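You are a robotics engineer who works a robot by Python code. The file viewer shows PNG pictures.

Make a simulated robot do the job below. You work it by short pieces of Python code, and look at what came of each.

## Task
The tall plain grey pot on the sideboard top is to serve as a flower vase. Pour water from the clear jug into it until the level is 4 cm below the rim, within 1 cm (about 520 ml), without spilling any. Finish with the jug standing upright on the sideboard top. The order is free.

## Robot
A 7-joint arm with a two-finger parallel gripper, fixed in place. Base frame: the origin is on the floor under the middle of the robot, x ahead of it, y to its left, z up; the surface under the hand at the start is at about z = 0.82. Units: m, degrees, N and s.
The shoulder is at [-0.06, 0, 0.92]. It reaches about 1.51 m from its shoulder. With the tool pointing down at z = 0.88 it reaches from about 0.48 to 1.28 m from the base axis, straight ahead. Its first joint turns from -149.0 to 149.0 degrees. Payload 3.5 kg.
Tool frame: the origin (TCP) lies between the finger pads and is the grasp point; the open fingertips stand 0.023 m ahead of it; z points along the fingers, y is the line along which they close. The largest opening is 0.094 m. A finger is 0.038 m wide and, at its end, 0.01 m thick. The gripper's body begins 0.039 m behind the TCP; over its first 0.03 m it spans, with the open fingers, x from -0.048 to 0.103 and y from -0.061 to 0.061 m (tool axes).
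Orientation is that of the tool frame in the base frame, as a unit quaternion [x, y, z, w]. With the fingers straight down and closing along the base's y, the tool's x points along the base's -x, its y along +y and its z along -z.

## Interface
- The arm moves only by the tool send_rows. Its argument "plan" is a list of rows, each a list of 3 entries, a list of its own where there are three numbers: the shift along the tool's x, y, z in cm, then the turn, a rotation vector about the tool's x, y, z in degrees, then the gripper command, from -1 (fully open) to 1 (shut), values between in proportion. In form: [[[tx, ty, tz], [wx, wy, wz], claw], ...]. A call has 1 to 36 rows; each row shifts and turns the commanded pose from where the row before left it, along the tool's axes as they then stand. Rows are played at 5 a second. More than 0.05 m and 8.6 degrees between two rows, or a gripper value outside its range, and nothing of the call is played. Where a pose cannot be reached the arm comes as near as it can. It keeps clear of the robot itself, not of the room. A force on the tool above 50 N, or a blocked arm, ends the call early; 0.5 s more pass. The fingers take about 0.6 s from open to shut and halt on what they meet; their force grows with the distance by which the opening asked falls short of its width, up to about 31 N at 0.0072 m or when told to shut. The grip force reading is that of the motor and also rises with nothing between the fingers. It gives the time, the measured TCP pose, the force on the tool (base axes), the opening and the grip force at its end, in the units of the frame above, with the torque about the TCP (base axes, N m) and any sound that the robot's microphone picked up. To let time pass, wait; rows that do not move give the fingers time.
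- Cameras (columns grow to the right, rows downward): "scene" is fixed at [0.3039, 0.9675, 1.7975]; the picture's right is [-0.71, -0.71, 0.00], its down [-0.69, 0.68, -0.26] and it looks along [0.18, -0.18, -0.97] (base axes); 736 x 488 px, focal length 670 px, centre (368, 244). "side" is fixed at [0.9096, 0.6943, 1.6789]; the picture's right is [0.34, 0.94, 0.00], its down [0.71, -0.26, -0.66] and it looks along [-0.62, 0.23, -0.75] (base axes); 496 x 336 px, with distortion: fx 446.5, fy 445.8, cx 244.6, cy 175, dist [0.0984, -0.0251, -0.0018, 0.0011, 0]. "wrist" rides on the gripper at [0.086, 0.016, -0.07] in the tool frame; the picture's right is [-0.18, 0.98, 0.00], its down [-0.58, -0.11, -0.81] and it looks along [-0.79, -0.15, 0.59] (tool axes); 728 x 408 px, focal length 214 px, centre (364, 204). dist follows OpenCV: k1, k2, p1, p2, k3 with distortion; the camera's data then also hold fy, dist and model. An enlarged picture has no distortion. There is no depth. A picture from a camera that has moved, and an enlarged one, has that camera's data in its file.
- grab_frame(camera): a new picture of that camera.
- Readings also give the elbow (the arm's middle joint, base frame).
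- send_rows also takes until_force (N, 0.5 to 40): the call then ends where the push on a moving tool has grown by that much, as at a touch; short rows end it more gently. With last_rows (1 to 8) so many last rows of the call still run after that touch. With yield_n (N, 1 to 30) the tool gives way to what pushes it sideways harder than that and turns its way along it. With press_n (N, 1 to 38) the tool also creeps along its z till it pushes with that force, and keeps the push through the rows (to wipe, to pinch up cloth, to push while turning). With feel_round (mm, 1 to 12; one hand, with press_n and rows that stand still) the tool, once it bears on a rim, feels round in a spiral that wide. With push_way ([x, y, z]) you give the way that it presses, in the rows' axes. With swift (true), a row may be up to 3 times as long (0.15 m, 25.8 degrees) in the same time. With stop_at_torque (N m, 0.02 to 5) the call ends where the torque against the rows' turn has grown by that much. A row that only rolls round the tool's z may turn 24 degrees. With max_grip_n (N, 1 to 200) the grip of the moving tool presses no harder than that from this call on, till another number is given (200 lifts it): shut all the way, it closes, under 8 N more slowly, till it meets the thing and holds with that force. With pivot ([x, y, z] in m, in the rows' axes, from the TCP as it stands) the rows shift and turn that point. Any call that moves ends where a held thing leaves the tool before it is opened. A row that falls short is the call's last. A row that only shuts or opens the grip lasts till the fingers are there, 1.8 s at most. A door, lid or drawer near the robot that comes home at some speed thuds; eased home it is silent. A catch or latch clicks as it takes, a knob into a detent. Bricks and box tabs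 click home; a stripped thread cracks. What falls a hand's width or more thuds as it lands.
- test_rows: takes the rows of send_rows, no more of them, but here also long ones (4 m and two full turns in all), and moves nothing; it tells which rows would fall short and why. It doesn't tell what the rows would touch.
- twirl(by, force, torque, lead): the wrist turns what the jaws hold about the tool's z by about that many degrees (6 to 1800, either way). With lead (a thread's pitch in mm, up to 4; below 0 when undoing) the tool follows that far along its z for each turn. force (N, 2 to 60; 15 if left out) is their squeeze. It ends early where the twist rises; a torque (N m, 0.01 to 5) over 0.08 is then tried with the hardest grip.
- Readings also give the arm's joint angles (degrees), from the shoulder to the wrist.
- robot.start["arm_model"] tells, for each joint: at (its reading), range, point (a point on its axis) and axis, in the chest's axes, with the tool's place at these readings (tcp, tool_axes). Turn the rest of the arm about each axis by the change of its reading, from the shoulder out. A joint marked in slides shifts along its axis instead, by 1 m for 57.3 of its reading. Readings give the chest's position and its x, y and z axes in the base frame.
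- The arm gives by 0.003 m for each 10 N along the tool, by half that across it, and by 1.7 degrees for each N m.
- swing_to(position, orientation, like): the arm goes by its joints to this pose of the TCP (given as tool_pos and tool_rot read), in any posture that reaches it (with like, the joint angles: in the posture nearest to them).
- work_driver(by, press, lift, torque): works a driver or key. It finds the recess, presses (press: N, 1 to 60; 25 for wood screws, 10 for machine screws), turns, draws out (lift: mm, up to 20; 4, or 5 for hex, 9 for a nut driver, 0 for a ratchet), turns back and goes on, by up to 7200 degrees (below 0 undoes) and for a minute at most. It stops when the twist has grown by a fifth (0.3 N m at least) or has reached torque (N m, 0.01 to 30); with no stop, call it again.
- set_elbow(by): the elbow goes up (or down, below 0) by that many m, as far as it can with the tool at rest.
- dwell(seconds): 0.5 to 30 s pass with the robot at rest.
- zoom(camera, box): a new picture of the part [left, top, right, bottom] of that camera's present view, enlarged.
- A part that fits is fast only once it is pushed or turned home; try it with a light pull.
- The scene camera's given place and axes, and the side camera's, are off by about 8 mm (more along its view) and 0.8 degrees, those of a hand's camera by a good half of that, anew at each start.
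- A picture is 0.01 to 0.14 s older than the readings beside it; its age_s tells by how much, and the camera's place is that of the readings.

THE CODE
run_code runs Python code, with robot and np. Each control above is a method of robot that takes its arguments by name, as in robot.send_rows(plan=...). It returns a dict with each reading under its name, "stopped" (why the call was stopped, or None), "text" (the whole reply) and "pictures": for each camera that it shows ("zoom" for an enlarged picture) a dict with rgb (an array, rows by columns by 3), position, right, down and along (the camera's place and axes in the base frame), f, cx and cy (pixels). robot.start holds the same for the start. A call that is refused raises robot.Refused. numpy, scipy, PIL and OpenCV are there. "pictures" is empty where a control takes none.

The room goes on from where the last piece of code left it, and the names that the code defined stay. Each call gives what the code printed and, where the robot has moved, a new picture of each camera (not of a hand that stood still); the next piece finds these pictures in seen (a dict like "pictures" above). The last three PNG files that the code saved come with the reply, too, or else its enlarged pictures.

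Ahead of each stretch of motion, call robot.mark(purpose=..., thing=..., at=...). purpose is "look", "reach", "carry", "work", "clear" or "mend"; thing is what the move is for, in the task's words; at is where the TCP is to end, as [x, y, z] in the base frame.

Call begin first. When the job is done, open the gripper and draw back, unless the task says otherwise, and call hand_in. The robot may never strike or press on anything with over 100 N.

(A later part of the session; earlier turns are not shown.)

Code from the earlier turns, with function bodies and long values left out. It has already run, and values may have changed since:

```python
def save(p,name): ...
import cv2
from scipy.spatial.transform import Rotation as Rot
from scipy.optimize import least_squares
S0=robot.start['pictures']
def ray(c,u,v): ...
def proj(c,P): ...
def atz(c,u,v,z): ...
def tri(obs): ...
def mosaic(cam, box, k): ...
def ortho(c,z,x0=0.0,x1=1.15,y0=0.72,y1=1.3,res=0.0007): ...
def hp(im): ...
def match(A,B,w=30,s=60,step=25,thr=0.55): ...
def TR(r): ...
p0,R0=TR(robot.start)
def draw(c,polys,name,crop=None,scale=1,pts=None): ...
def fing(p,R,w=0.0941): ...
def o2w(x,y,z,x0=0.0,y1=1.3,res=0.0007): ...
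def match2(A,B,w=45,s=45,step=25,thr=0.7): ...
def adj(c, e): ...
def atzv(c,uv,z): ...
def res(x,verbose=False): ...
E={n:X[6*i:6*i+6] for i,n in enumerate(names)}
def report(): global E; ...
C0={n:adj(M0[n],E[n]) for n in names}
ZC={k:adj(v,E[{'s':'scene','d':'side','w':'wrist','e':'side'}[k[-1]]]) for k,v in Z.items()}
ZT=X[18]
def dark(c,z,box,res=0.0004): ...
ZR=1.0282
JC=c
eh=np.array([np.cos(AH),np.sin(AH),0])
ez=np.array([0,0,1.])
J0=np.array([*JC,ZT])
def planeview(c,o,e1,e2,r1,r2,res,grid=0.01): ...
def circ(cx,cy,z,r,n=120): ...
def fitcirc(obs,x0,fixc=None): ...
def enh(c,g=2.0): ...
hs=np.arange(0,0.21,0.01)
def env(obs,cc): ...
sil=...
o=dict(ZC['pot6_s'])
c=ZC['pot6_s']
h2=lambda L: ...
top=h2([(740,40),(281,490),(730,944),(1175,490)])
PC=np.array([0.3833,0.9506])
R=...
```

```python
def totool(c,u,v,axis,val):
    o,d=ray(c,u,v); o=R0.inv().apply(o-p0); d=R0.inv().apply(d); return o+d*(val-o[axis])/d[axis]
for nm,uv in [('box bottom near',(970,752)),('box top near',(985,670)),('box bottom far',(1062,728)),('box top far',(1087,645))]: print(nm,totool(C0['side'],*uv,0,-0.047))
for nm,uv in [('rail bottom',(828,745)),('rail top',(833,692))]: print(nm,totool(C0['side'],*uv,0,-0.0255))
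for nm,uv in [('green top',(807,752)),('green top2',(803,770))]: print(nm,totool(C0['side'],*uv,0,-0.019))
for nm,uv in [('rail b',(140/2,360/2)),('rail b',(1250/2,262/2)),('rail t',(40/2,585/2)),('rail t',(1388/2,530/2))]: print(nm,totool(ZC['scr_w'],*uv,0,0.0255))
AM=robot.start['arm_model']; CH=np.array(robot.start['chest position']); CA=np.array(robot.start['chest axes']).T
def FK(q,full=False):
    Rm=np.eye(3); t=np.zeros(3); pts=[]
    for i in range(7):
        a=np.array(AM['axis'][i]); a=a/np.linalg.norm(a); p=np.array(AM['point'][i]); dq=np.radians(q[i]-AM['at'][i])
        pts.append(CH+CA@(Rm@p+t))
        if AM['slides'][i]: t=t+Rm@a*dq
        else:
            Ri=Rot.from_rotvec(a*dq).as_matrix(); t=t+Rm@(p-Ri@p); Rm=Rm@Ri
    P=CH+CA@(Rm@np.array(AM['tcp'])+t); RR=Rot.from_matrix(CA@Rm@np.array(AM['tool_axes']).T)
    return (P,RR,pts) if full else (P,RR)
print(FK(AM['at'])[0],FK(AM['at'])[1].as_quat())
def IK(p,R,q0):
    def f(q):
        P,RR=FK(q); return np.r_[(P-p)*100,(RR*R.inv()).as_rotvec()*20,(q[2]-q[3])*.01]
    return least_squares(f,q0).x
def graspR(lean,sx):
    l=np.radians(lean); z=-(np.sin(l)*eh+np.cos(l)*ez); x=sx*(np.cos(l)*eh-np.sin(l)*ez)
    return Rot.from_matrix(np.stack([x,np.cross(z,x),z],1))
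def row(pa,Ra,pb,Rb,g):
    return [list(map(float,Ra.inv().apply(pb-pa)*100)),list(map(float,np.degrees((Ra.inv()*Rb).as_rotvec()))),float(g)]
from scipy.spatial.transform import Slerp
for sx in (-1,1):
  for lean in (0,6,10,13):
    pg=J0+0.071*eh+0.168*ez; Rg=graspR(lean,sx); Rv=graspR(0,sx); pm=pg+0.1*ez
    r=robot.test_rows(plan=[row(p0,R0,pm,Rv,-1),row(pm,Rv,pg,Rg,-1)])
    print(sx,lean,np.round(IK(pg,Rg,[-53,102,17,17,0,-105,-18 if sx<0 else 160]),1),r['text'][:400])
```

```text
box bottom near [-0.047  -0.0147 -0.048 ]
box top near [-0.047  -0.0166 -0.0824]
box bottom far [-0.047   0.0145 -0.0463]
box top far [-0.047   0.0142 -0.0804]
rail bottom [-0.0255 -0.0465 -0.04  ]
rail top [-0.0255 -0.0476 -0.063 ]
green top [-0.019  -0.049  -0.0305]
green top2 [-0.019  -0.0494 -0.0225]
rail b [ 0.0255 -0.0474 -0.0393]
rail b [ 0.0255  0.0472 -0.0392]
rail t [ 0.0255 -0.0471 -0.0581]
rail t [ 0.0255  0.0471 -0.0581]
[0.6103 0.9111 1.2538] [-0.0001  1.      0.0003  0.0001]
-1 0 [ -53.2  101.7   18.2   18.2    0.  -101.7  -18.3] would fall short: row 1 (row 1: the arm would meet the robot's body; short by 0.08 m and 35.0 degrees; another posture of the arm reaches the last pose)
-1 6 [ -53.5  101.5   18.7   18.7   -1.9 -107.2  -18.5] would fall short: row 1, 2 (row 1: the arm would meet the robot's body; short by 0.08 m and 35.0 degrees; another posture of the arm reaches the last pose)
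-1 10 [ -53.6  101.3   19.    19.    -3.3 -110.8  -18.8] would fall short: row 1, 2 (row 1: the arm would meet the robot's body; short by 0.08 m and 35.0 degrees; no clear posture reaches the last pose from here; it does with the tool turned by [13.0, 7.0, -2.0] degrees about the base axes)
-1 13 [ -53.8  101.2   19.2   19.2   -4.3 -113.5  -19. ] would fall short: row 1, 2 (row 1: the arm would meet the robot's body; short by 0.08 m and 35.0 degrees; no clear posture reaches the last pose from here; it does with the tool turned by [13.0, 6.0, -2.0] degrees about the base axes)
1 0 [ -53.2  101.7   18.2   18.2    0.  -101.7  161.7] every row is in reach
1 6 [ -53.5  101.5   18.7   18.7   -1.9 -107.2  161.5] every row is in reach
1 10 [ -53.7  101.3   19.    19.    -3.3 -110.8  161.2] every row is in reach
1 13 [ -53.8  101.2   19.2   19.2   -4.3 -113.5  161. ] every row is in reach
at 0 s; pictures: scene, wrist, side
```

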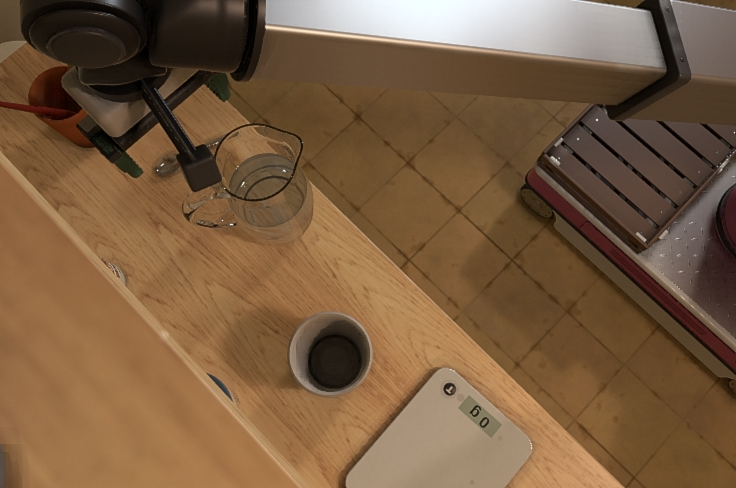

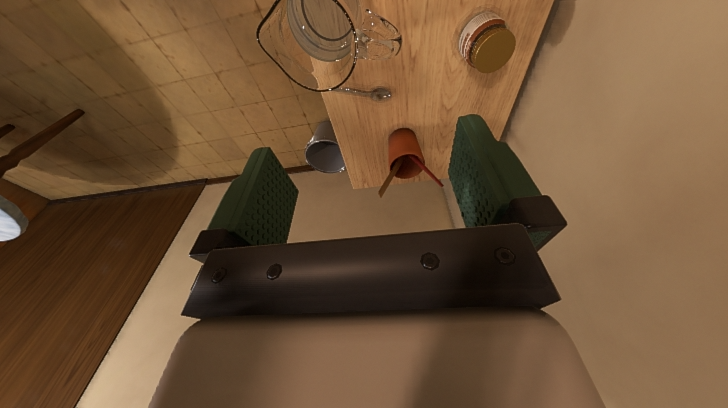

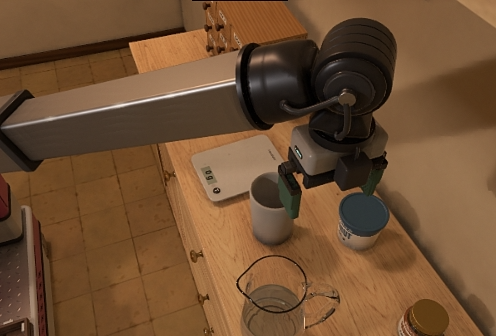

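```python
from scipy.interpolate import PchipInterpolator
HJ=ZR+0.001-ZT
prof=PchipInterpolator([0,0.01,0.03,0.055,0.08,0.10,0.12,0.14,0.16,0.175,0.19,0.2,HJ],[.052,.055,.0568,.0587,.0574,.0552,.052,.0488,.0463,.0456,.0464,.048,.0503])
def spout(h,phi): # extra radius; phi from spout direction
    return 0.0123*np.clip((h-0.165)/(HJ-0.165),0,1)**2*np.exp(-(phi/np.radians(18.5))**2)
g=0.0015
xx,yy,hh=np.meshgrid(np.arange(-.066,.06,g),np.arange(-.06+g/2,.06,g),np.arange(0.006+g/2,HJ,g),indexing='ij')
ins=np.hypot(xx,yy)<prof(hh)-0.0023+spout(hh,np.abs(np.arctan2(yy,-xx)))
VX,VY,VH=xx[ins],yy[ins],hh[ins]; dv=g**3*1e6
V0=(VH<0.9196-ZT).sum()*dv; print('V0',V0,'cap',len(VX)*dv)
LIP=np.array([-0.0613,0,HJ])
def held(th,head=0):
    t=np.radians(th); zz=VX*np.sin(t)+VH*np.cos(t); zl=LIP[0]*np.sin(t)+LIP[2]*np.cos(t)
    m=zz<zl+head; return m.sum()*dv,VX[m].mean(),VH[m].mean()
for th in range(50,92,2): print(th,np.round(held(th),3))
def jugR(psi,th): # jug frame: x = handle side, z = up
    return Rot.from_euler('z',psi,degrees=True)*Rot.from_euler('y',-th,degrees=True)
RJ0=jugR(71.5,0)
LEAN=11
Rg=graspR(LEAN,1); pg=J0+0.0715*eh+0.165*ez
Rjt=RJ0.inv()*Rg; pjt=RJ0.inv().apply(pg-J0)
def toolpose(lip,psi,th):
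    Rj=jugR(psi,th); o=lip-Rj.apply(LIP); return o+Rj.apply(pjt),Rj*Rjt
for psi in (71.5,55,40,25,10,0):
    q=[-53,102,17,17,0,-105,160]
    for th in (20,45,62,80):
        e=np.array([np.cos(np.radians(psi)),np.sin(np.radians(psi)),0])
        p,R=toolpose(np.array([*PC,0.99])+0.015*e,psi,th); q=IK(p,R,q); print(psi,th,np.round(q,1),p)
```

```text
V0 892.35 cap 1642.896
50 [1146.103   -0.004    0.07 ]
52 [1100.365   -0.005    0.068]
54 [1048.727   -0.006    0.066]
56 [991.447  -0.008   0.064]
58 [928.132  -0.009   0.063]
60 [856.791  -0.011   0.061]
62 [778.626  -0.014   0.059]
64 [696.566  -0.017   0.058]
66 [614.932  -0.02    0.057]
68 [533.878  -0.023   0.056]
70 [456.28   -0.026   0.055]
72 [380.552  -0.029   0.054]
74 [309.791  -0.032   0.053]
76 [242.399  -0.035   0.051]
78 [183.202  -0.038   0.05 ]
80 [128.385  -0.042   0.048]
82 [81.23  -0.045  0.047]
84 [42.201 -0.048  0.045]
86 [13.473 -0.052  0.042]
88 [ 0.034 -0.055  0.042]
code16:15: RuntimeWarning: Mean of empty slice.
  m=zz<zl+head; return m.sum()*dv,VX[m].mean(),VH[m].mean()
numpy/_core/_methods.py:144: RuntimeWarning: invalid value encountered in scalar divide
  ret = ret.dtype.type(ret / rcount)
90 [ 0. nan nan]
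71.5 20 [-65.7 101.7  18.9  18.9   0.9 -92.7 174.3] [0.4326 1.0978 0.993 ]
71.5 45 [-65.3 104.1  16.8  16.8   3.7 -70.3 173.6] [0.428  1.0842 1.052 ]
71.5 62 [-64.9 104.9  15.1  15.1   6.3 -54.2 172.1] [0.4205 1.0618 1.0861]
71.5 80 [-64.5 104.7  13.3  13.3  11.1 -36.3 168.5] [0.4095 1.0289 1.1129]
55 20 [-63.9 101.7  18.9  18.9  -1.4 -92.8 188.7] [0.4723 1.0778 0.993 ]
55 45 [-64.6 104.1  16.8  16.8  -5.7 -70.6 189.9] [0.4641 1.066  1.052 ]
55 62 [-65.1 104.9  15.1  15.1  -9.7 -54.7 192. ] [0.4505 1.0466 1.0861]
55 80 [-65.8 104.7  13.3  13.3 -16.8 -37.2 197.4] [0.4306 1.0182 1.1129]
40 20 [-62.3 101.8  18.7  18.7  -3.4 -93.4 201.9] [0.5022 1.0504 0.993 ]
40 45 [-64.  104.1  16.7  16.7 -13.8 -73.  204.4] [0.4912 1.0411 1.052 ]
40 62 [-65.4 104.9  15.2  15.2 -22.9 -58.8 208.9] [0.4731 1.0259 1.0861]
40 80 [-66.9 104.6  13.5  13.5 -37.2 -44.3 218.8] [0.4465 1.0037 1.1129]
25 20 [-60.9 101.9  18.2  18.2  -5.3 -94.6 215.1] [0.524  1.0162 0.993 ]
25 45 [-63.5 104.2  16.5  16.5 -20.9 -77.2 218.2] [0.5109 1.0101 1.052 ]
25 62 [-65.6 104.8  15.2  15.2 -33.6 -65.8 223.6] [0.4895 1.0001 1.0861]
25 80 [-67.9 104.4  13.8  13.8 -50.8 -55.  233.6] [0.4581 0.9855 1.1129]
10 20 [-59.6 102.2  17.6  17.6  -6.9 -96.2 228.5] [0.5362 0.9776 0.993 ]
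10 45 [-63.  104.3  16.3  16.3 -26.7 -83.1 231.2] [0.522  0.9751 1.052 ]
10 62 [-65.7 104.8  15.3  15.3 -41.7 -74.8 235.9] [0.4987 0.971  1.0861]
10 80 [-68.6 104.2  14.3  14.3 -59.7 -67.5 243.7] [0.4646 0.9649 1.1129]
0 20 [-59.  102.3  17.1  17.1  -7.8 -97.6 237.6] [0.5385 0.9506 0.993 ]
0 45 [-62.8 104.4  16.1  16.1 -29.9 -87.6 239.6] [0.5241 0.9506 1.052 ]
0 62 [-65.8 104.7  15.4  15.4 -45.8 -81.5 243.1] [0.5005 0.9506 1.0861]
0 80 [-69.  104.   14.6  14.6 -63.8 -76.2 248.8] [0.4658 0.9506 1.1129]
at 0 s; pictures: none, as the robot has not moved
```

```python
LEAN=11; Rg=graspR(LEAN,1); pg=J0+0.0705*eh+0.163*ez
def gcmd(w): return 1-2*w/0.094
def trap(n,a=0.3,b=None):
    b=a if b is None else b
    t=(np.arange(n*20)+.5)/(n*20); v=np.ones_like(t)
    if a>0: v=np.minimum(v,np.sin(np.clip(t/a,0,1)*np.pi/2)**2*0.9+0.1)
    if b>0: v=np.minimum(v,np.sin(np.clip((1-t)/b,0,1)*np.pi/2)**2*0.9+0.1)
    s=np.cumsum(v); return (s/s[-1])[19::20]
def ss(x): x=np.clip(x,0,1); return x*x*(3-2*x)
CMD=[p0.copy(),R0]; LOG=[]
def mkrows(poses,start=None):
    pa,Ra=start or CMD; rows=[]
    for p,R,g in poses: rows.append(row(pa,Ra,p,R,g)); pa,Ra=p,R
    return rows
def check(poses,q0=None):
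    rows=mkrows(poses); q=q0 or LAST['joint angles']; Q=[]
    for p,R,g in poses: q=IK(p,R,q); Q.append(q)
    Q=np.array(Q)
    print('n',len(rows),'max step',round(max(np.linalg.norm(r[0]) for r in rows),2),round(max(np.linalg.norm(r[1]) for r in rows),2),'j6',Q[:,5].min().round(1),'j7',Q[:,6].max().round(1), robot.test_rows(plan=rows)['text'][:300])
    return Q
LAST=robot.start
def show(r):
    p,R=TR(r); print('t',r['time_s'],'stopped',r['stopped'],'pos',p,'err mm',np.round((p-CMD[0])*1000,1),'rot err',np.round(np.degrees((R*CMD[1].inv()).as_rotvec()),2),'F',r['wrist_force'],'M',r['moment'],'w',r['width'],r['grasp_force'],'q',r['joint angles'])
def go(poses,**kw):
    global LAST
    r=robot.send_rows(plan=mkrows(poses),**kw); LAST=r; LOG.append(r)
    CMD[0],CMD[1]=poses[-1][0].copy(),poses[-1][1]; show(r); return r
def handR(psi,lean): return Rot.from_euler('z',psi-71.5,degrees=True)*graspR(lean,1)
ppre=pg-0.07*Rg.apply([0,0,1])
poses=[(p0+(ppre-p0)*np.array([ss(s*1.1),ss(s*1.1),s]),handR(180+(71.5-180)*s,8*s**1.5),-1+(gcmd(0.054)+1)*ss((s-.3)/.6)) for s in trap(18,.25)]
Q=check(poses); print(ppre,pg)
```

```text
n 18 max step 1.48 7.81 j6 -113.8 j7 161.4 every row is in reach
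[0.6339 0.9347 1.0508] [0.6297 0.922  0.982 ]
at 0 s; pictures: scene, wrist, side
```

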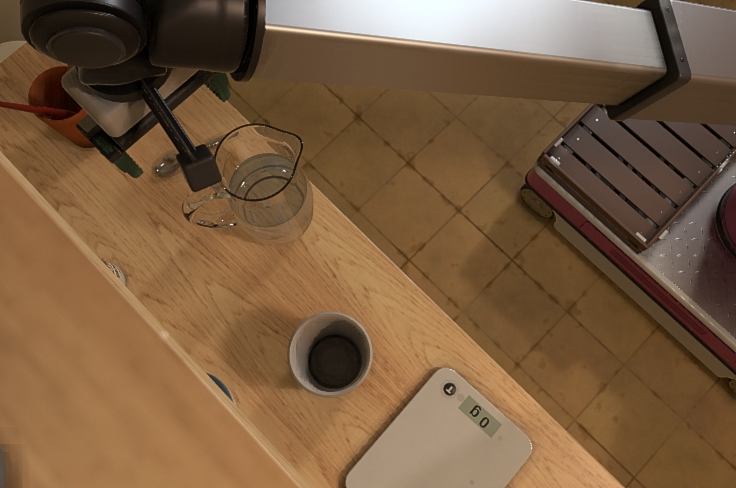

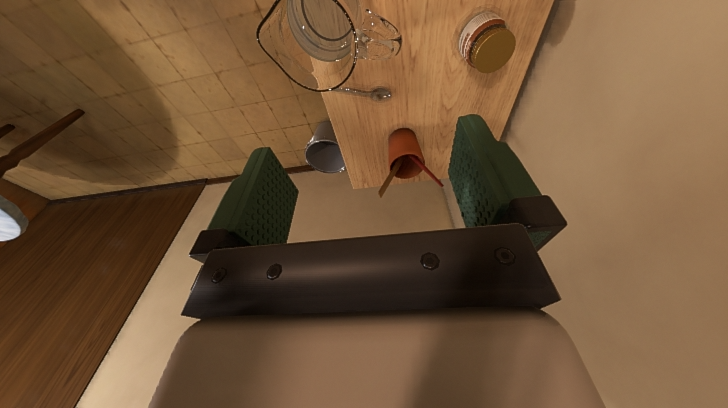

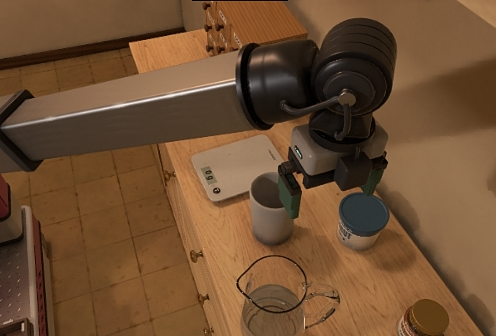

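```python
Rjt=RJ0.inv()*Rg; pjt=RJ0.inv().apply(pg-J0)
ph=np.linspace(-np.pi,np.pi,72,endpoint=False); hj=np.linspace(0,HJ,43)
PH,HH=np.meshgrid(ph,hj); RRj=prof(HH)+spout(HH,np.abs(PH))
JS=np.stack([-RRj*np.cos(PH),RRj*np.sin(PH),HH],-1).reshape(-1,3)
HCL=np.array([(0.046,0.174),(0.06,0.18),(0.075,0.182),(0.09,0.173),(0.1,0.158),(0.107,0.135),(0.105,0.115),(0.097,0.092),(0.083,0.068),(0.07,0.062),(0.058,0.06)])
JS=np.vstack([JS,np.stack([HCL[:,0]+.005,0*HCL[:,0],HCL[:,1]],1)])
OBS={'pot':(PC,0.0526,0.9655),'tub':(np.array([0.4594,1.1258]),0.054,0.911),'jar':(np.array([0.70,1.1164]),0.04,0.911)}
def jugpose(p,R):
    Rj=R*Rjt.inv(); return p-Rj.apply(pjt),Rj
def clear(p,R):
    o,Rj=jugpose(p,R); P=o+Rj.apply(JS); out={}
    for k,(c,r,zt) in OBS.items():
        dr=np.linalg.norm(P[:,:2]-c,axis=1)-r; dz=P[:,2]-zt
        out[k]=round(float(np.where((dr<0)&(dz<0),np.maximum(dr,dz),np.hypot(np.maximum(dr,0),np.maximum(dz,0))).min()),3)
    out['top']=round(float(P[:,2].min()-ZT),3); out['wall']=round(float(1.24-P[:,1].max()),3); return out
def e_(psi): return np.array([np.cos(np.radians(psi)),np.sin(np.radians(psi)),0])
for psi in (90,100,105,110):
  q=[-53,102,17,17,0,-105,160]
  for th in (45,54,58,65,74):
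    p,R=toolpose(np.array([*PC,0.992])+0.02*e_(psi),psi,th); q=IK(p,R,q); print(psi,th,np.round(q[4:],1),p,clear(p,R))
print('chest of drawers',atz(C0['side'],828,130,1.05),atz(C0['side'],828,130,1.1),atz(C0['side'],828,130,1.0))
W=[(ppre,handR(71.5,8),0),(pg,Rg,0)]
for lip,psi,th in [(J0+RJ0.apply(LIP)+[0,0,0.11],75,15),(np.array([*PC,1.08]),105,30),(np.array([*PC,0.992])+0.02*e_(105),105,56),(np.array([*PC,0.992])+0.02*e_(105),105,76)]:
    W.append((*toolpose(lip,psi,th),1))
print(robot.test_rows(plan=mkrows(W))['text'])
```

```text
90 45 [ 13.7 -72.9 155.7] [0.3833 1.0971 1.0519] {'pot': 0.011, 'tub': -0.027, 'jar': 0.219, 'top': 0.031, 'wall': 0.041}
90 54 [ 18.2 -65.4 153.7] [0.3833 1.0862 1.0709] {'pot': 0.018, 'tub': -0.014, 'jar': 0.221, 'top': 0.057, 'wall': 0.033}
90 58 [ 20.4 -62.1 152.5] [0.3833 1.0804 1.0788] {'pot': 0.021, 'tub': -0.007, 'jar': 0.223, 'top': 0.069, 'wall': 0.031}
90 65 [ 24.8 -56.2 150. ] [0.3833 1.069  1.0915] {'pot': 0.025, 'tub': 0.01, 'jar': 0.228, 'top': 0.093, 'wall': 0.031}
90 74 [ 31.5 -48.9 145.4] [0.3833 1.0523 1.1057] {'pot': 0.025, 'tub': 0.038, 'jar': 0.235, 'top': 0.124, 'wall': 0.036}
100 45 [ 18.6 -75.5 146.4] [0.3579 1.0949 1.0519] {'pot': 0.011, 'tub': -0.003, 'jar': 0.248, 'top': 0.031, 'wall': 0.043}
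100 54 [ 24.4 -68.9 144.1] [0.3597 1.0842 1.0709] {'pot': 0.018, 'tub': 0.007, 'jar': 0.252, 'top': 0.057, 'wall': 0.035}
100 58 [ 27.3 -66.  142.7] [0.3608 1.0785 1.0788] {'pot': 0.021, 'tub': 0.014, 'jar': 0.254, 'top': 0.069, 'wall': 0.034}
100 65 [ 32.7 -61.  139.8] [0.3627 1.0672 1.0915] {'pot': 0.025, 'tub': 0.03, 'jar': 0.258, 'top': 0.093, 'wall': 0.033}
100 74 [ 40.7 -54.8 135. ] [0.3656 1.0507 1.1057] {'pot': 0.025, 'tub': 0.053, 'jar': 0.265, 'top': 0.124, 'wall': 0.037}
105 45 [ 20.8 -77.1 141.9] [0.3454 1.0921 1.0519] {'pot': 0.011, 'tub': 0.01, 'jar': 0.262, 'top': 0.031, 'wall': 0.047}
105 54 [ 27.2 -71.  139.5] [0.3482 1.0816 1.0709] {'pot': 0.018, 'tub': 0.021, 'jar': 0.266, 'top': 0.057, 'wall': 0.039}
105 58 [ 30.3 -68.3 138.1] [0.3497 1.076  1.0788] {'pot': 0.021, 'tub': 0.027, 'jar': 0.268, 'top': 0.069, 'wall': 0.037}
105 65 [ 36.1 -63.7 135.3] [0.3526 1.065  1.0915] {'pot': 0.025, 'tub': 0.041, 'jar': 0.272, 'top': 0.093, 'wall': 0.036}
105 74 [ 44.4 -58.2 130.5] [0.357  1.0488 1.1057] {'pot': 0.025, 'tub': 0.061, 'jar': 0.278, 'top': 0.124, 'wall': 0.039}
110 45 [ 22.9 -78.9 137.5] [0.3332 1.0883 1.0519] {'pot': 0.011, 'tub': 0.024, 'jar': 0.275, 'top': 0.031, 'wall': 0.051}
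110 54 [ 29.8 -73.3 135.1] [0.3369 1.078  1.0709] {'pot': 0.018, 'tub': 0.034, 'jar': 0.279, 'top': 0.057, 'wall': 0.043}
110 58 [ 33.1 -70.8 133.8] [0.3389 1.0726 1.0788] {'pot': 0.021, 'tub': 0.04, 'jar': 0.281, 'top': 0.069, 'wall': 0.041}
110 65 [ 39.2 -66.7 131. ] [0.3428 1.0619 1.0915] {'pot': 0.025, 'tub': 0.053, 'jar': 0.285, 'top': 0.093, 'wall': 0.04}
110 74 [ 47.8 -61.8 126.5] [0.3485 1.0461 1.1057] {'pot': 0.025, 'tub': 0.071, 'jar': 0.29, 'top': 0.124, 'wall': 0.043}
chest of drawers [-0.0035  1.1982  1.05  ] [0.0694 1.1579 1.1   ] [-0.0765  1.2386  1.    ]
every row is in reach
at 0 s; pictures: scene, wrist, side
```

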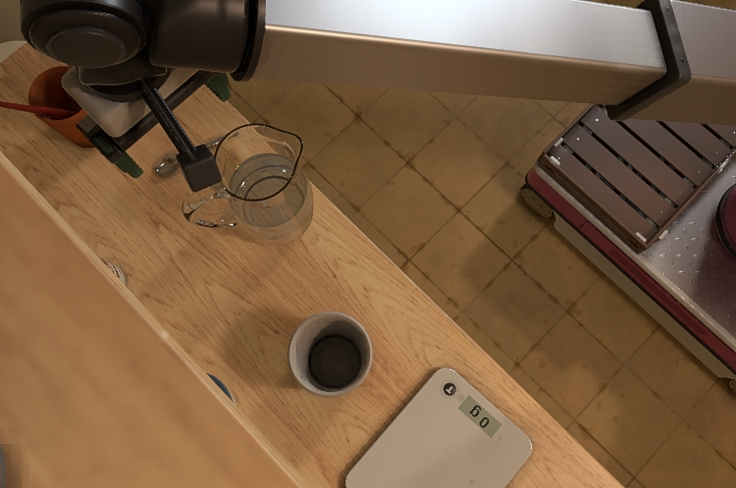

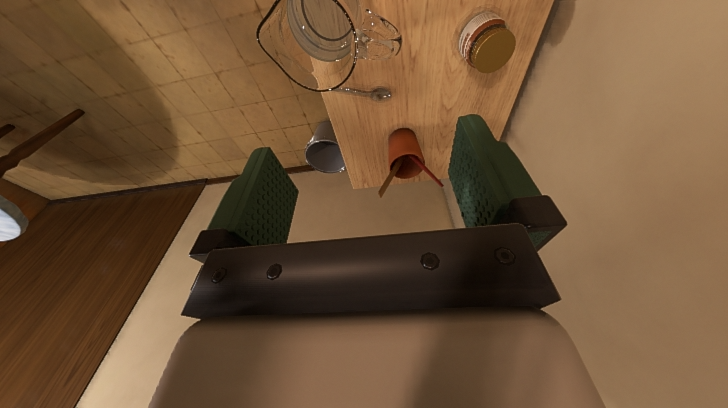

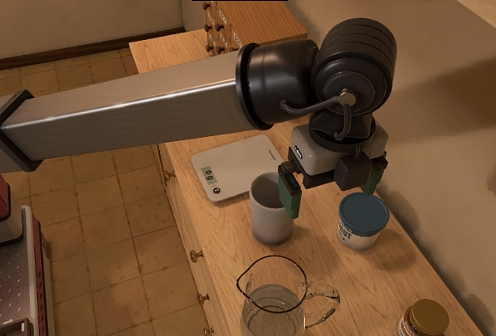

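```python
robot.mark(purpose='reach',thing='clear jug (handle)',at=[float(x) for x in pg])
r=go(poses)
print(r['text'])
print({k:v for k,v in r['pictures'].get('wrist',{}).items() if k!='rgb'})
```

```text
t 4.8 stopped None pos [0.634  0.9325 1.0519] err mm [ 0.1 -2.2  1.1] rot err [ 0.02 -0.07 -0.01] F [0.0, -0.1, -0.3] M [0.01, 0.0, 0.01] w 0.0541 0.0 q [-53.6, 104.5, 19.5, 19.5, -2.5, -111.9, 161.3]
time_s: 4.8
tool_pos: [0.634, 0.9325, 1.0519]
tool_rot: [0.81, 0.583, -0.056, 0.041]
wrist_force: [0.0, -0.1, -0.3]
moment: [0.01, 0.0, 0.01]
width: 0.0541
grasp_force: 0.0
joint angles: [-53.6, 104.5, 19.5, 19.5, -2.5, -111.9, 161.3]
elbow: [0.5812, 0.8766, 1.201]
joints allow a turn about the tool's z of: [10.0, -140.0]
chest position: [-0.0603, 0.0018, 0.9192]
chest axes: [[1.0, 0.0, 0.0003], [0.0, 1.0, -0.0018], [-0.0003, 0.0018, 1.0]]
{}
at 5 s; pictures: scene, wrist, side
```

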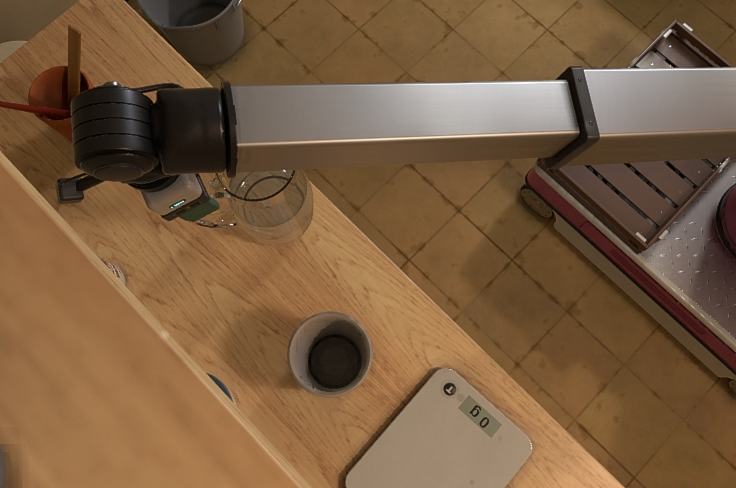

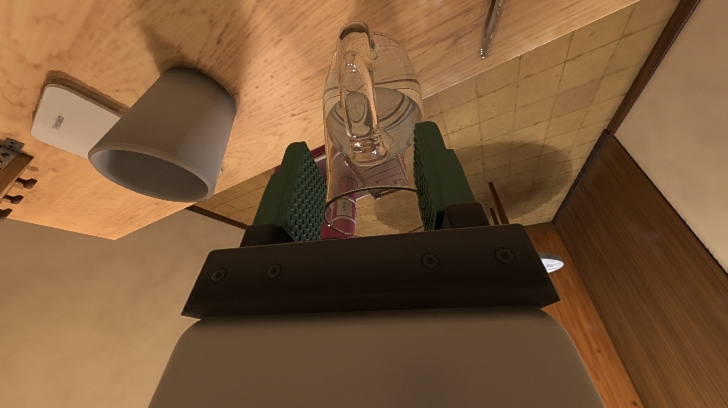

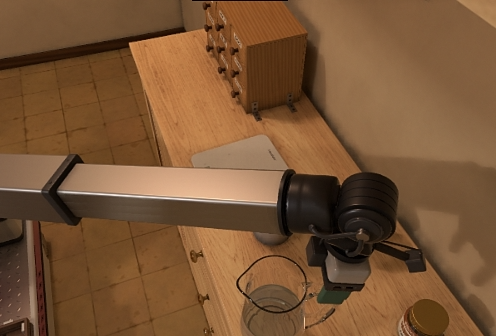

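```python
def zm(cam,box): return adj(robot.zoom(camera=cam,box=box)['pictures']['zoom'],E[cam])
def jugpolys(o,Rj,hs_=(0.0,0.06,0.143),handle=True):
    out=[]; t=np.linspace(-np.pi,np.pi,120)
    rr=0.049+spout(HJ,np.abs(t)); out.append((o+Rj.apply(np.stack([-rr*np.cos(t),rr*np.sin(t),0*t+HJ-0.001],1)),'red'))
    for h in hs_: out.append((o+Rj.apply(circ(0,0,h,float(prof(h)))),'lime'))
    if handle:
        for y in (-0.0104,0.0104): out.append((o+Rj.apply(np.stack([HCL[:,0],0*HCL[:,0]+y,HCL[:,1]],1)),'cyan'))
    return out
w1=zm('wrist',[200,10,560,250]); w1b=zm('wrist',[70,50,290,215])
pA,RA=TR(LAST)
draw(w1,jugpolys(J0,RJ0)+fing(pA,RA,0.056),'a.png',scale=2.2)
draw(w1b,[(circ(*PC,0.965,0.0494),'red'),(circ(*PC,0.925,0.0445),'cyan'),(circ(*PC,ZT,0.043),'lime')],'b.png',scale=1.5)
d1=zm('side',[228,225,400,336]); draw(d1,jugpolys(J0,RJ0)+fing(pA,RA,0.056),'c.png',scale=2)
```

```text
at 5 s; pictures: a.png, b.png, c.png
```

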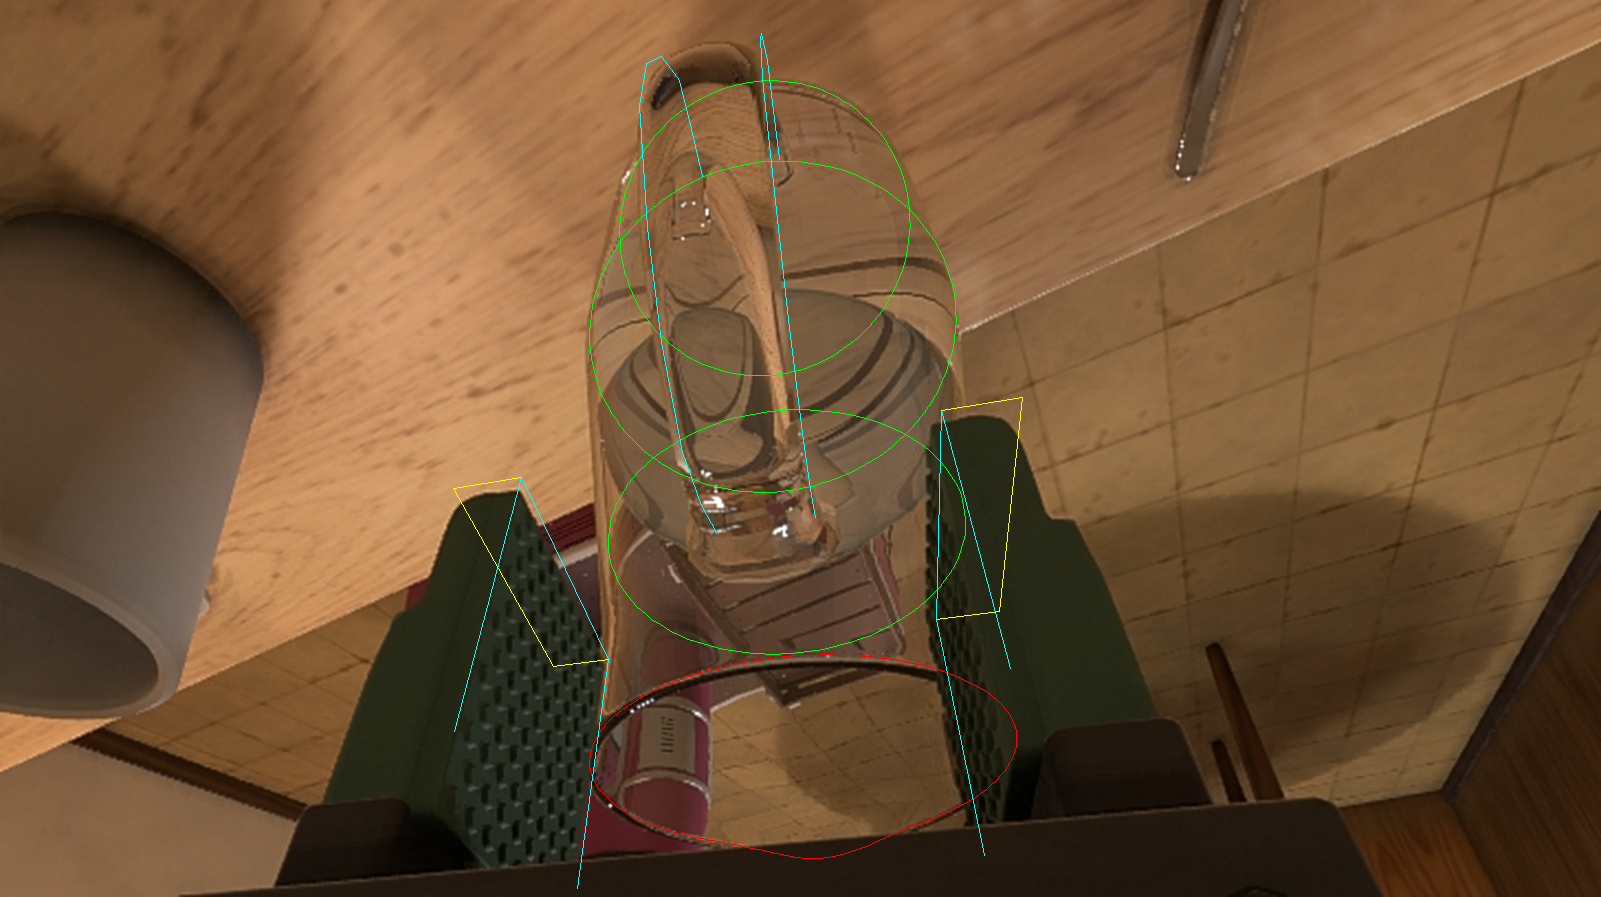

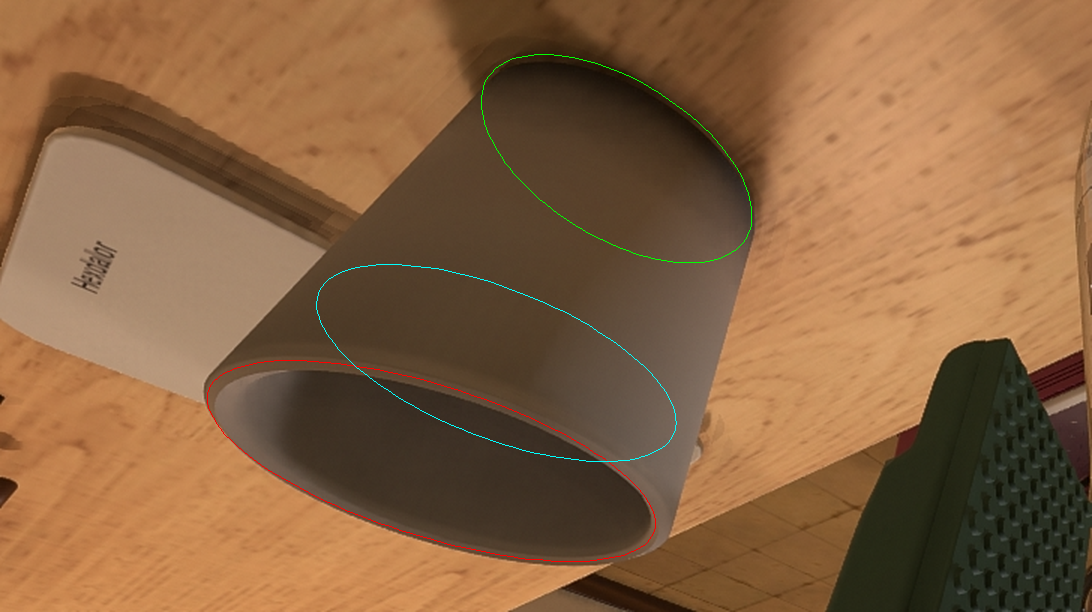

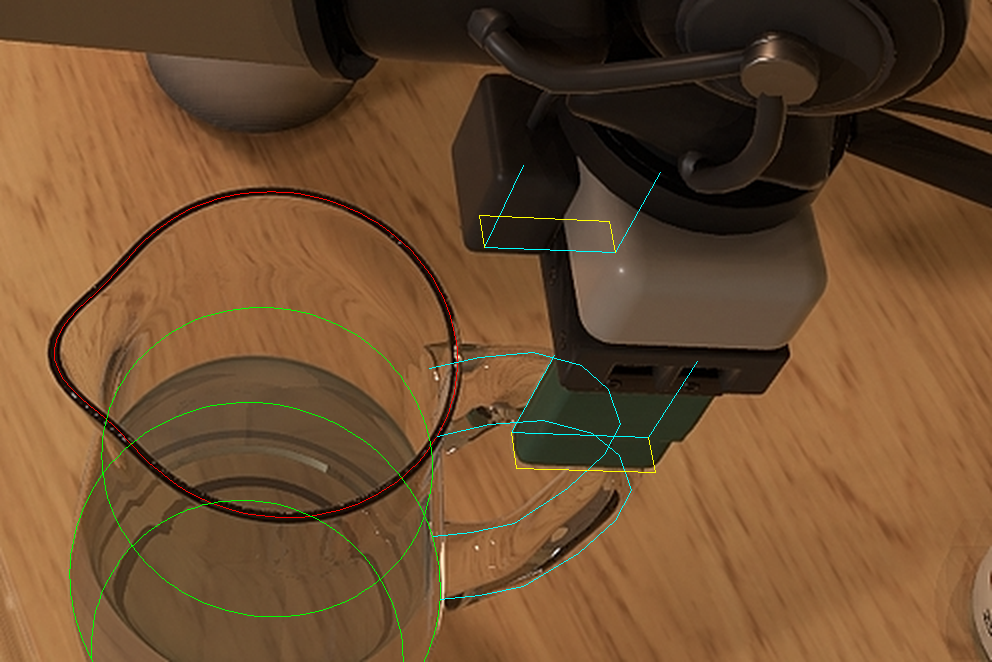

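```python
wr=robot.grab_frame(camera='wrist'); wc=wr['pictures']['wrist']
print(wr['text'])
print('cam in tool: start',R0.inv().apply(S0['wrist']['position']-p0),'now',RA.inv().apply(wc['position']-pA))
B=lambda c:np.stack([c['right'],c['down'],c['along']],1)
print(np.degrees(Rot.from_matrix((R0.inv().as_matrix()@B(S0['wrist'])).T@(RA.inv().as_matrix()@B(wc))).as_rotvec()))
print('FK',FK(LAST['joint angles'])[0]-pA)
# rim points in this view
def darkpts(c,P,rad=7,thr=150):
    uv=proj(c,P); tg=np.gradient(uv,axis=0); tg/=np.linalg.norm(tg,axis=1)[:,None]; nr=np.stack([-tg[:,1],tg[:,0]],1)
    g=c['rgb'].astype(np.float32).sum(2); s=np.arange(-rad,rad+.01,.25)
    U=uv[:,None,:]+s[None,:,None]*nr[:,None,:]-0.5
    V=cv2.remap(g,U[...,0].astype(np.float32),U[...,1].astype(np.float32),cv2.INTER_LINEAR,borderValue=0)
    out=[]
    for i in range(len(P)):
        v=V[i]; bg=min(v[:3].mean(),v[-3:].mean())
        if bg<v.min()+50 or v.min()>thr: continue
        w=np.clip((bg+v.min())/2-v,0,None); out.append((i,uv[i]+nr[i]*(w*s).sum()/w.sum()))
    return out
t=np.linspace(-np.pi,np.pi,181); rr=0.049+spout(HJ,np.abs(t)); RIM=np.stack([-rr*np.cos(t),rr*np.sin(t),0*t+HJ-0.001],1)
w2=zm('wrist',[300,160,440,245]); P=J0+RJ0.apply(RIM); dp=darkpts(w2,P,14,170)
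uv=proj(w2,P)
for i,u in dp[::4]: print(round(np.degrees(t[i])),np.round((u-uv[i])/w2['f']*((P[i]-w2['position'])@w2['along'])*1000,2))
draw(w2,jugpolys(J0,RJ0),'a.png',scale=1.6)
```

```text
taken
cam in tool: start [ 0.0872  0.0162 -0.0694] now [ 0.0857  0.0149 -0.0698]
[ 0.119   0.0206 -0.1366]
FK [-0.0005 -0.0031  0.0034]
-130 [ 0.66 -1.23]
-48 [0.39 0.81]
-40 [0.42 1.05]
40 [-0.32  1.67]
48 [-0.41  1.64]
56 [-0.48  1.46]
64 [-0.53  1.23]
72 [-0.49  0.85]
80 [-0.28  0.37]
88 [-0.35  0.32]
96 [-0.28  0.16]
106 [ 0.76 -0.11]
124 [0.77 0.46]
132 [0.52 0.5 ]
140 [0.5  0.68]
148 [0.33 0.61]
156 [0.23 0.58]
at 5 s; pictures: a.png
```

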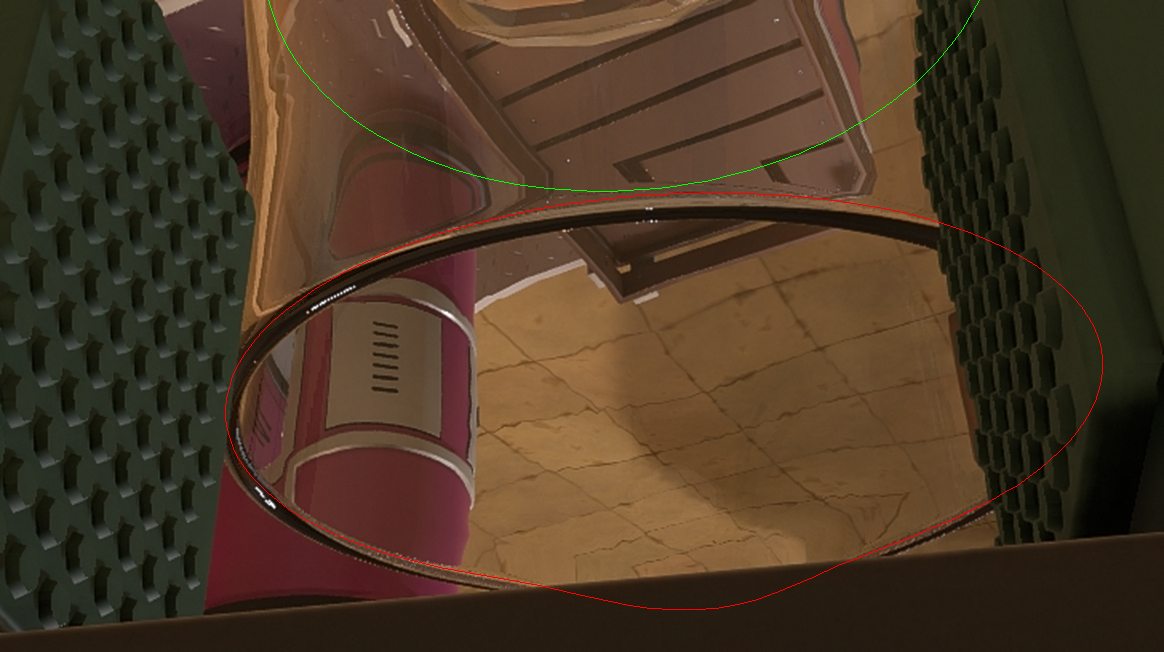

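```python
CMD[0]=pA.copy()
pt=pg+0.0007*eh; pa=CMD[0].copy()
poses=[(pa+(pt-pa)*s+0.003*np.sin(np.pi*s)*eh,handR(71.5,8+3*s),gcmd(0.054-0.014*s)) for s in trap(9,.3,.5)]
r=go(poses)
if r['stopped'] is None and np.linalg.norm(r['wrist_force'])<2.5:
    r=go([(pt,Rg,1.0)])
    print(r['text'])
```

```text
t 7.0 stopped None pos [0.6295 0.9231 0.9836] err mm [-0.4  0.4  1.6] rot err [ 0.14 -0.01 -0.07] F [-0.2, -0.2, -0.4] M [0.02, 0.0, -0.01] w 0.0403 0.0 q [-53.7, 101.2, 19.0, 19.0, -3.5, -111.4, 161.2]
t 7.5 stopped None pos [0.6296 0.924  0.9826] err mm [-0.3  1.3  0.6] rot err [ 0.14 -0.01 -0.07] F [1.5, -0.1, -0.3] M [-0.02, 0.01, -0.05] w 0.028 31.6 q [-53.7, 101.2, 19.0, 19.0, -3.5, -111.5, 161.2]
time_s: 7.5
tool_pos: [0.6296, 0.924, 0.9826]
tool_rot: [0.808, 0.581, -0.077, 0.055]
wrist_force: [1.5, -0.1, -0.3]
mean force: [1.11, 0.78, 0.23]
moment: [-0.02, 0.01, -0.05]
width: 0.028
grasp_force: 31.6
joint angles: [-53.7, 101.2, 19.0, 19.0, -3.5, -111.5, 161.2]
elbow: [0.5799, 0.8721, 1.1349]
joints allow a turn about the tool's z of: [10.0, -140.0]
chest position: [-0.0603, 0.0019, 0.9192]
chest axes: [[1.0, 0.0, 0.0002], [0.0, 1.0, -0.0019], [-0.0002, 0.0019, 1.0]]
at 8 s; pictures: scene, wrist, side
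```

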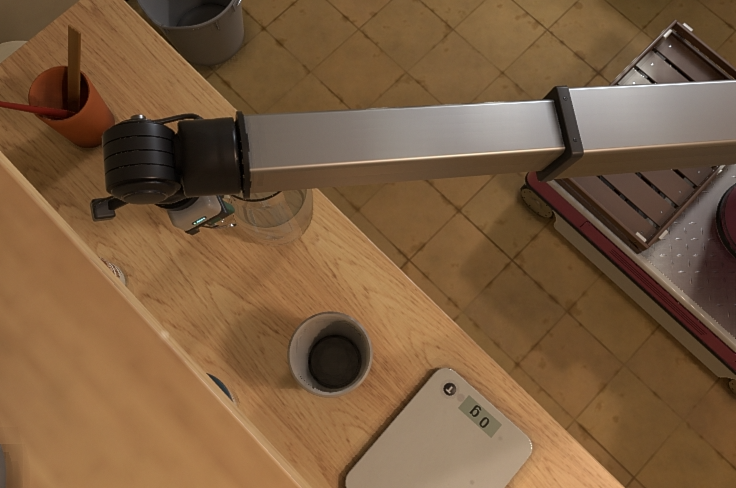

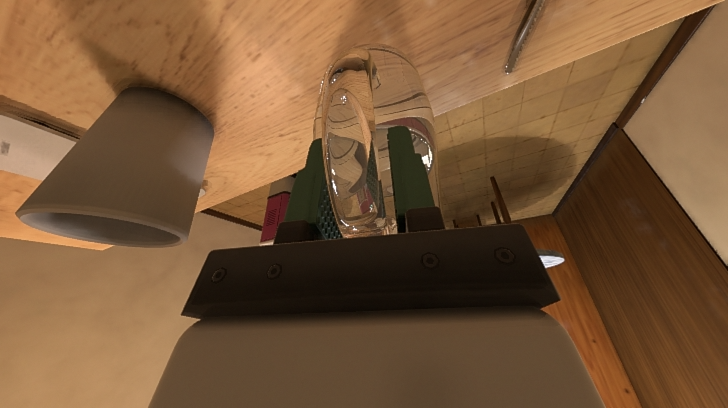

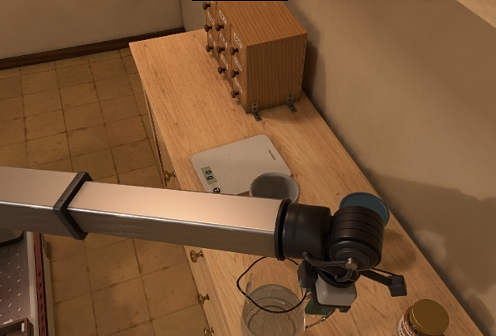

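```python
pB,RB=TR(LAST)
w3=zm('wrist',[250,40,480,250]); draw(w3,jugpolys(J0,RJ0)+fing(pB,RB,0.03),'a.png',scale=2.4)
d2=zm('side',[232,250,362,336]); draw(d2,jugpolys(J0,RJ0)+fing(pB,RB,0.03),'b.png',scale=2.4)
s2=zm('scene',[180,170,320,250]); draw(s2,jugpolys(J0,RJ0)+fing(pB,RB,0.03),'c.png',scale=1.6)
```

```text
at 8 s; pictures: a.png, b.png, c.png
```

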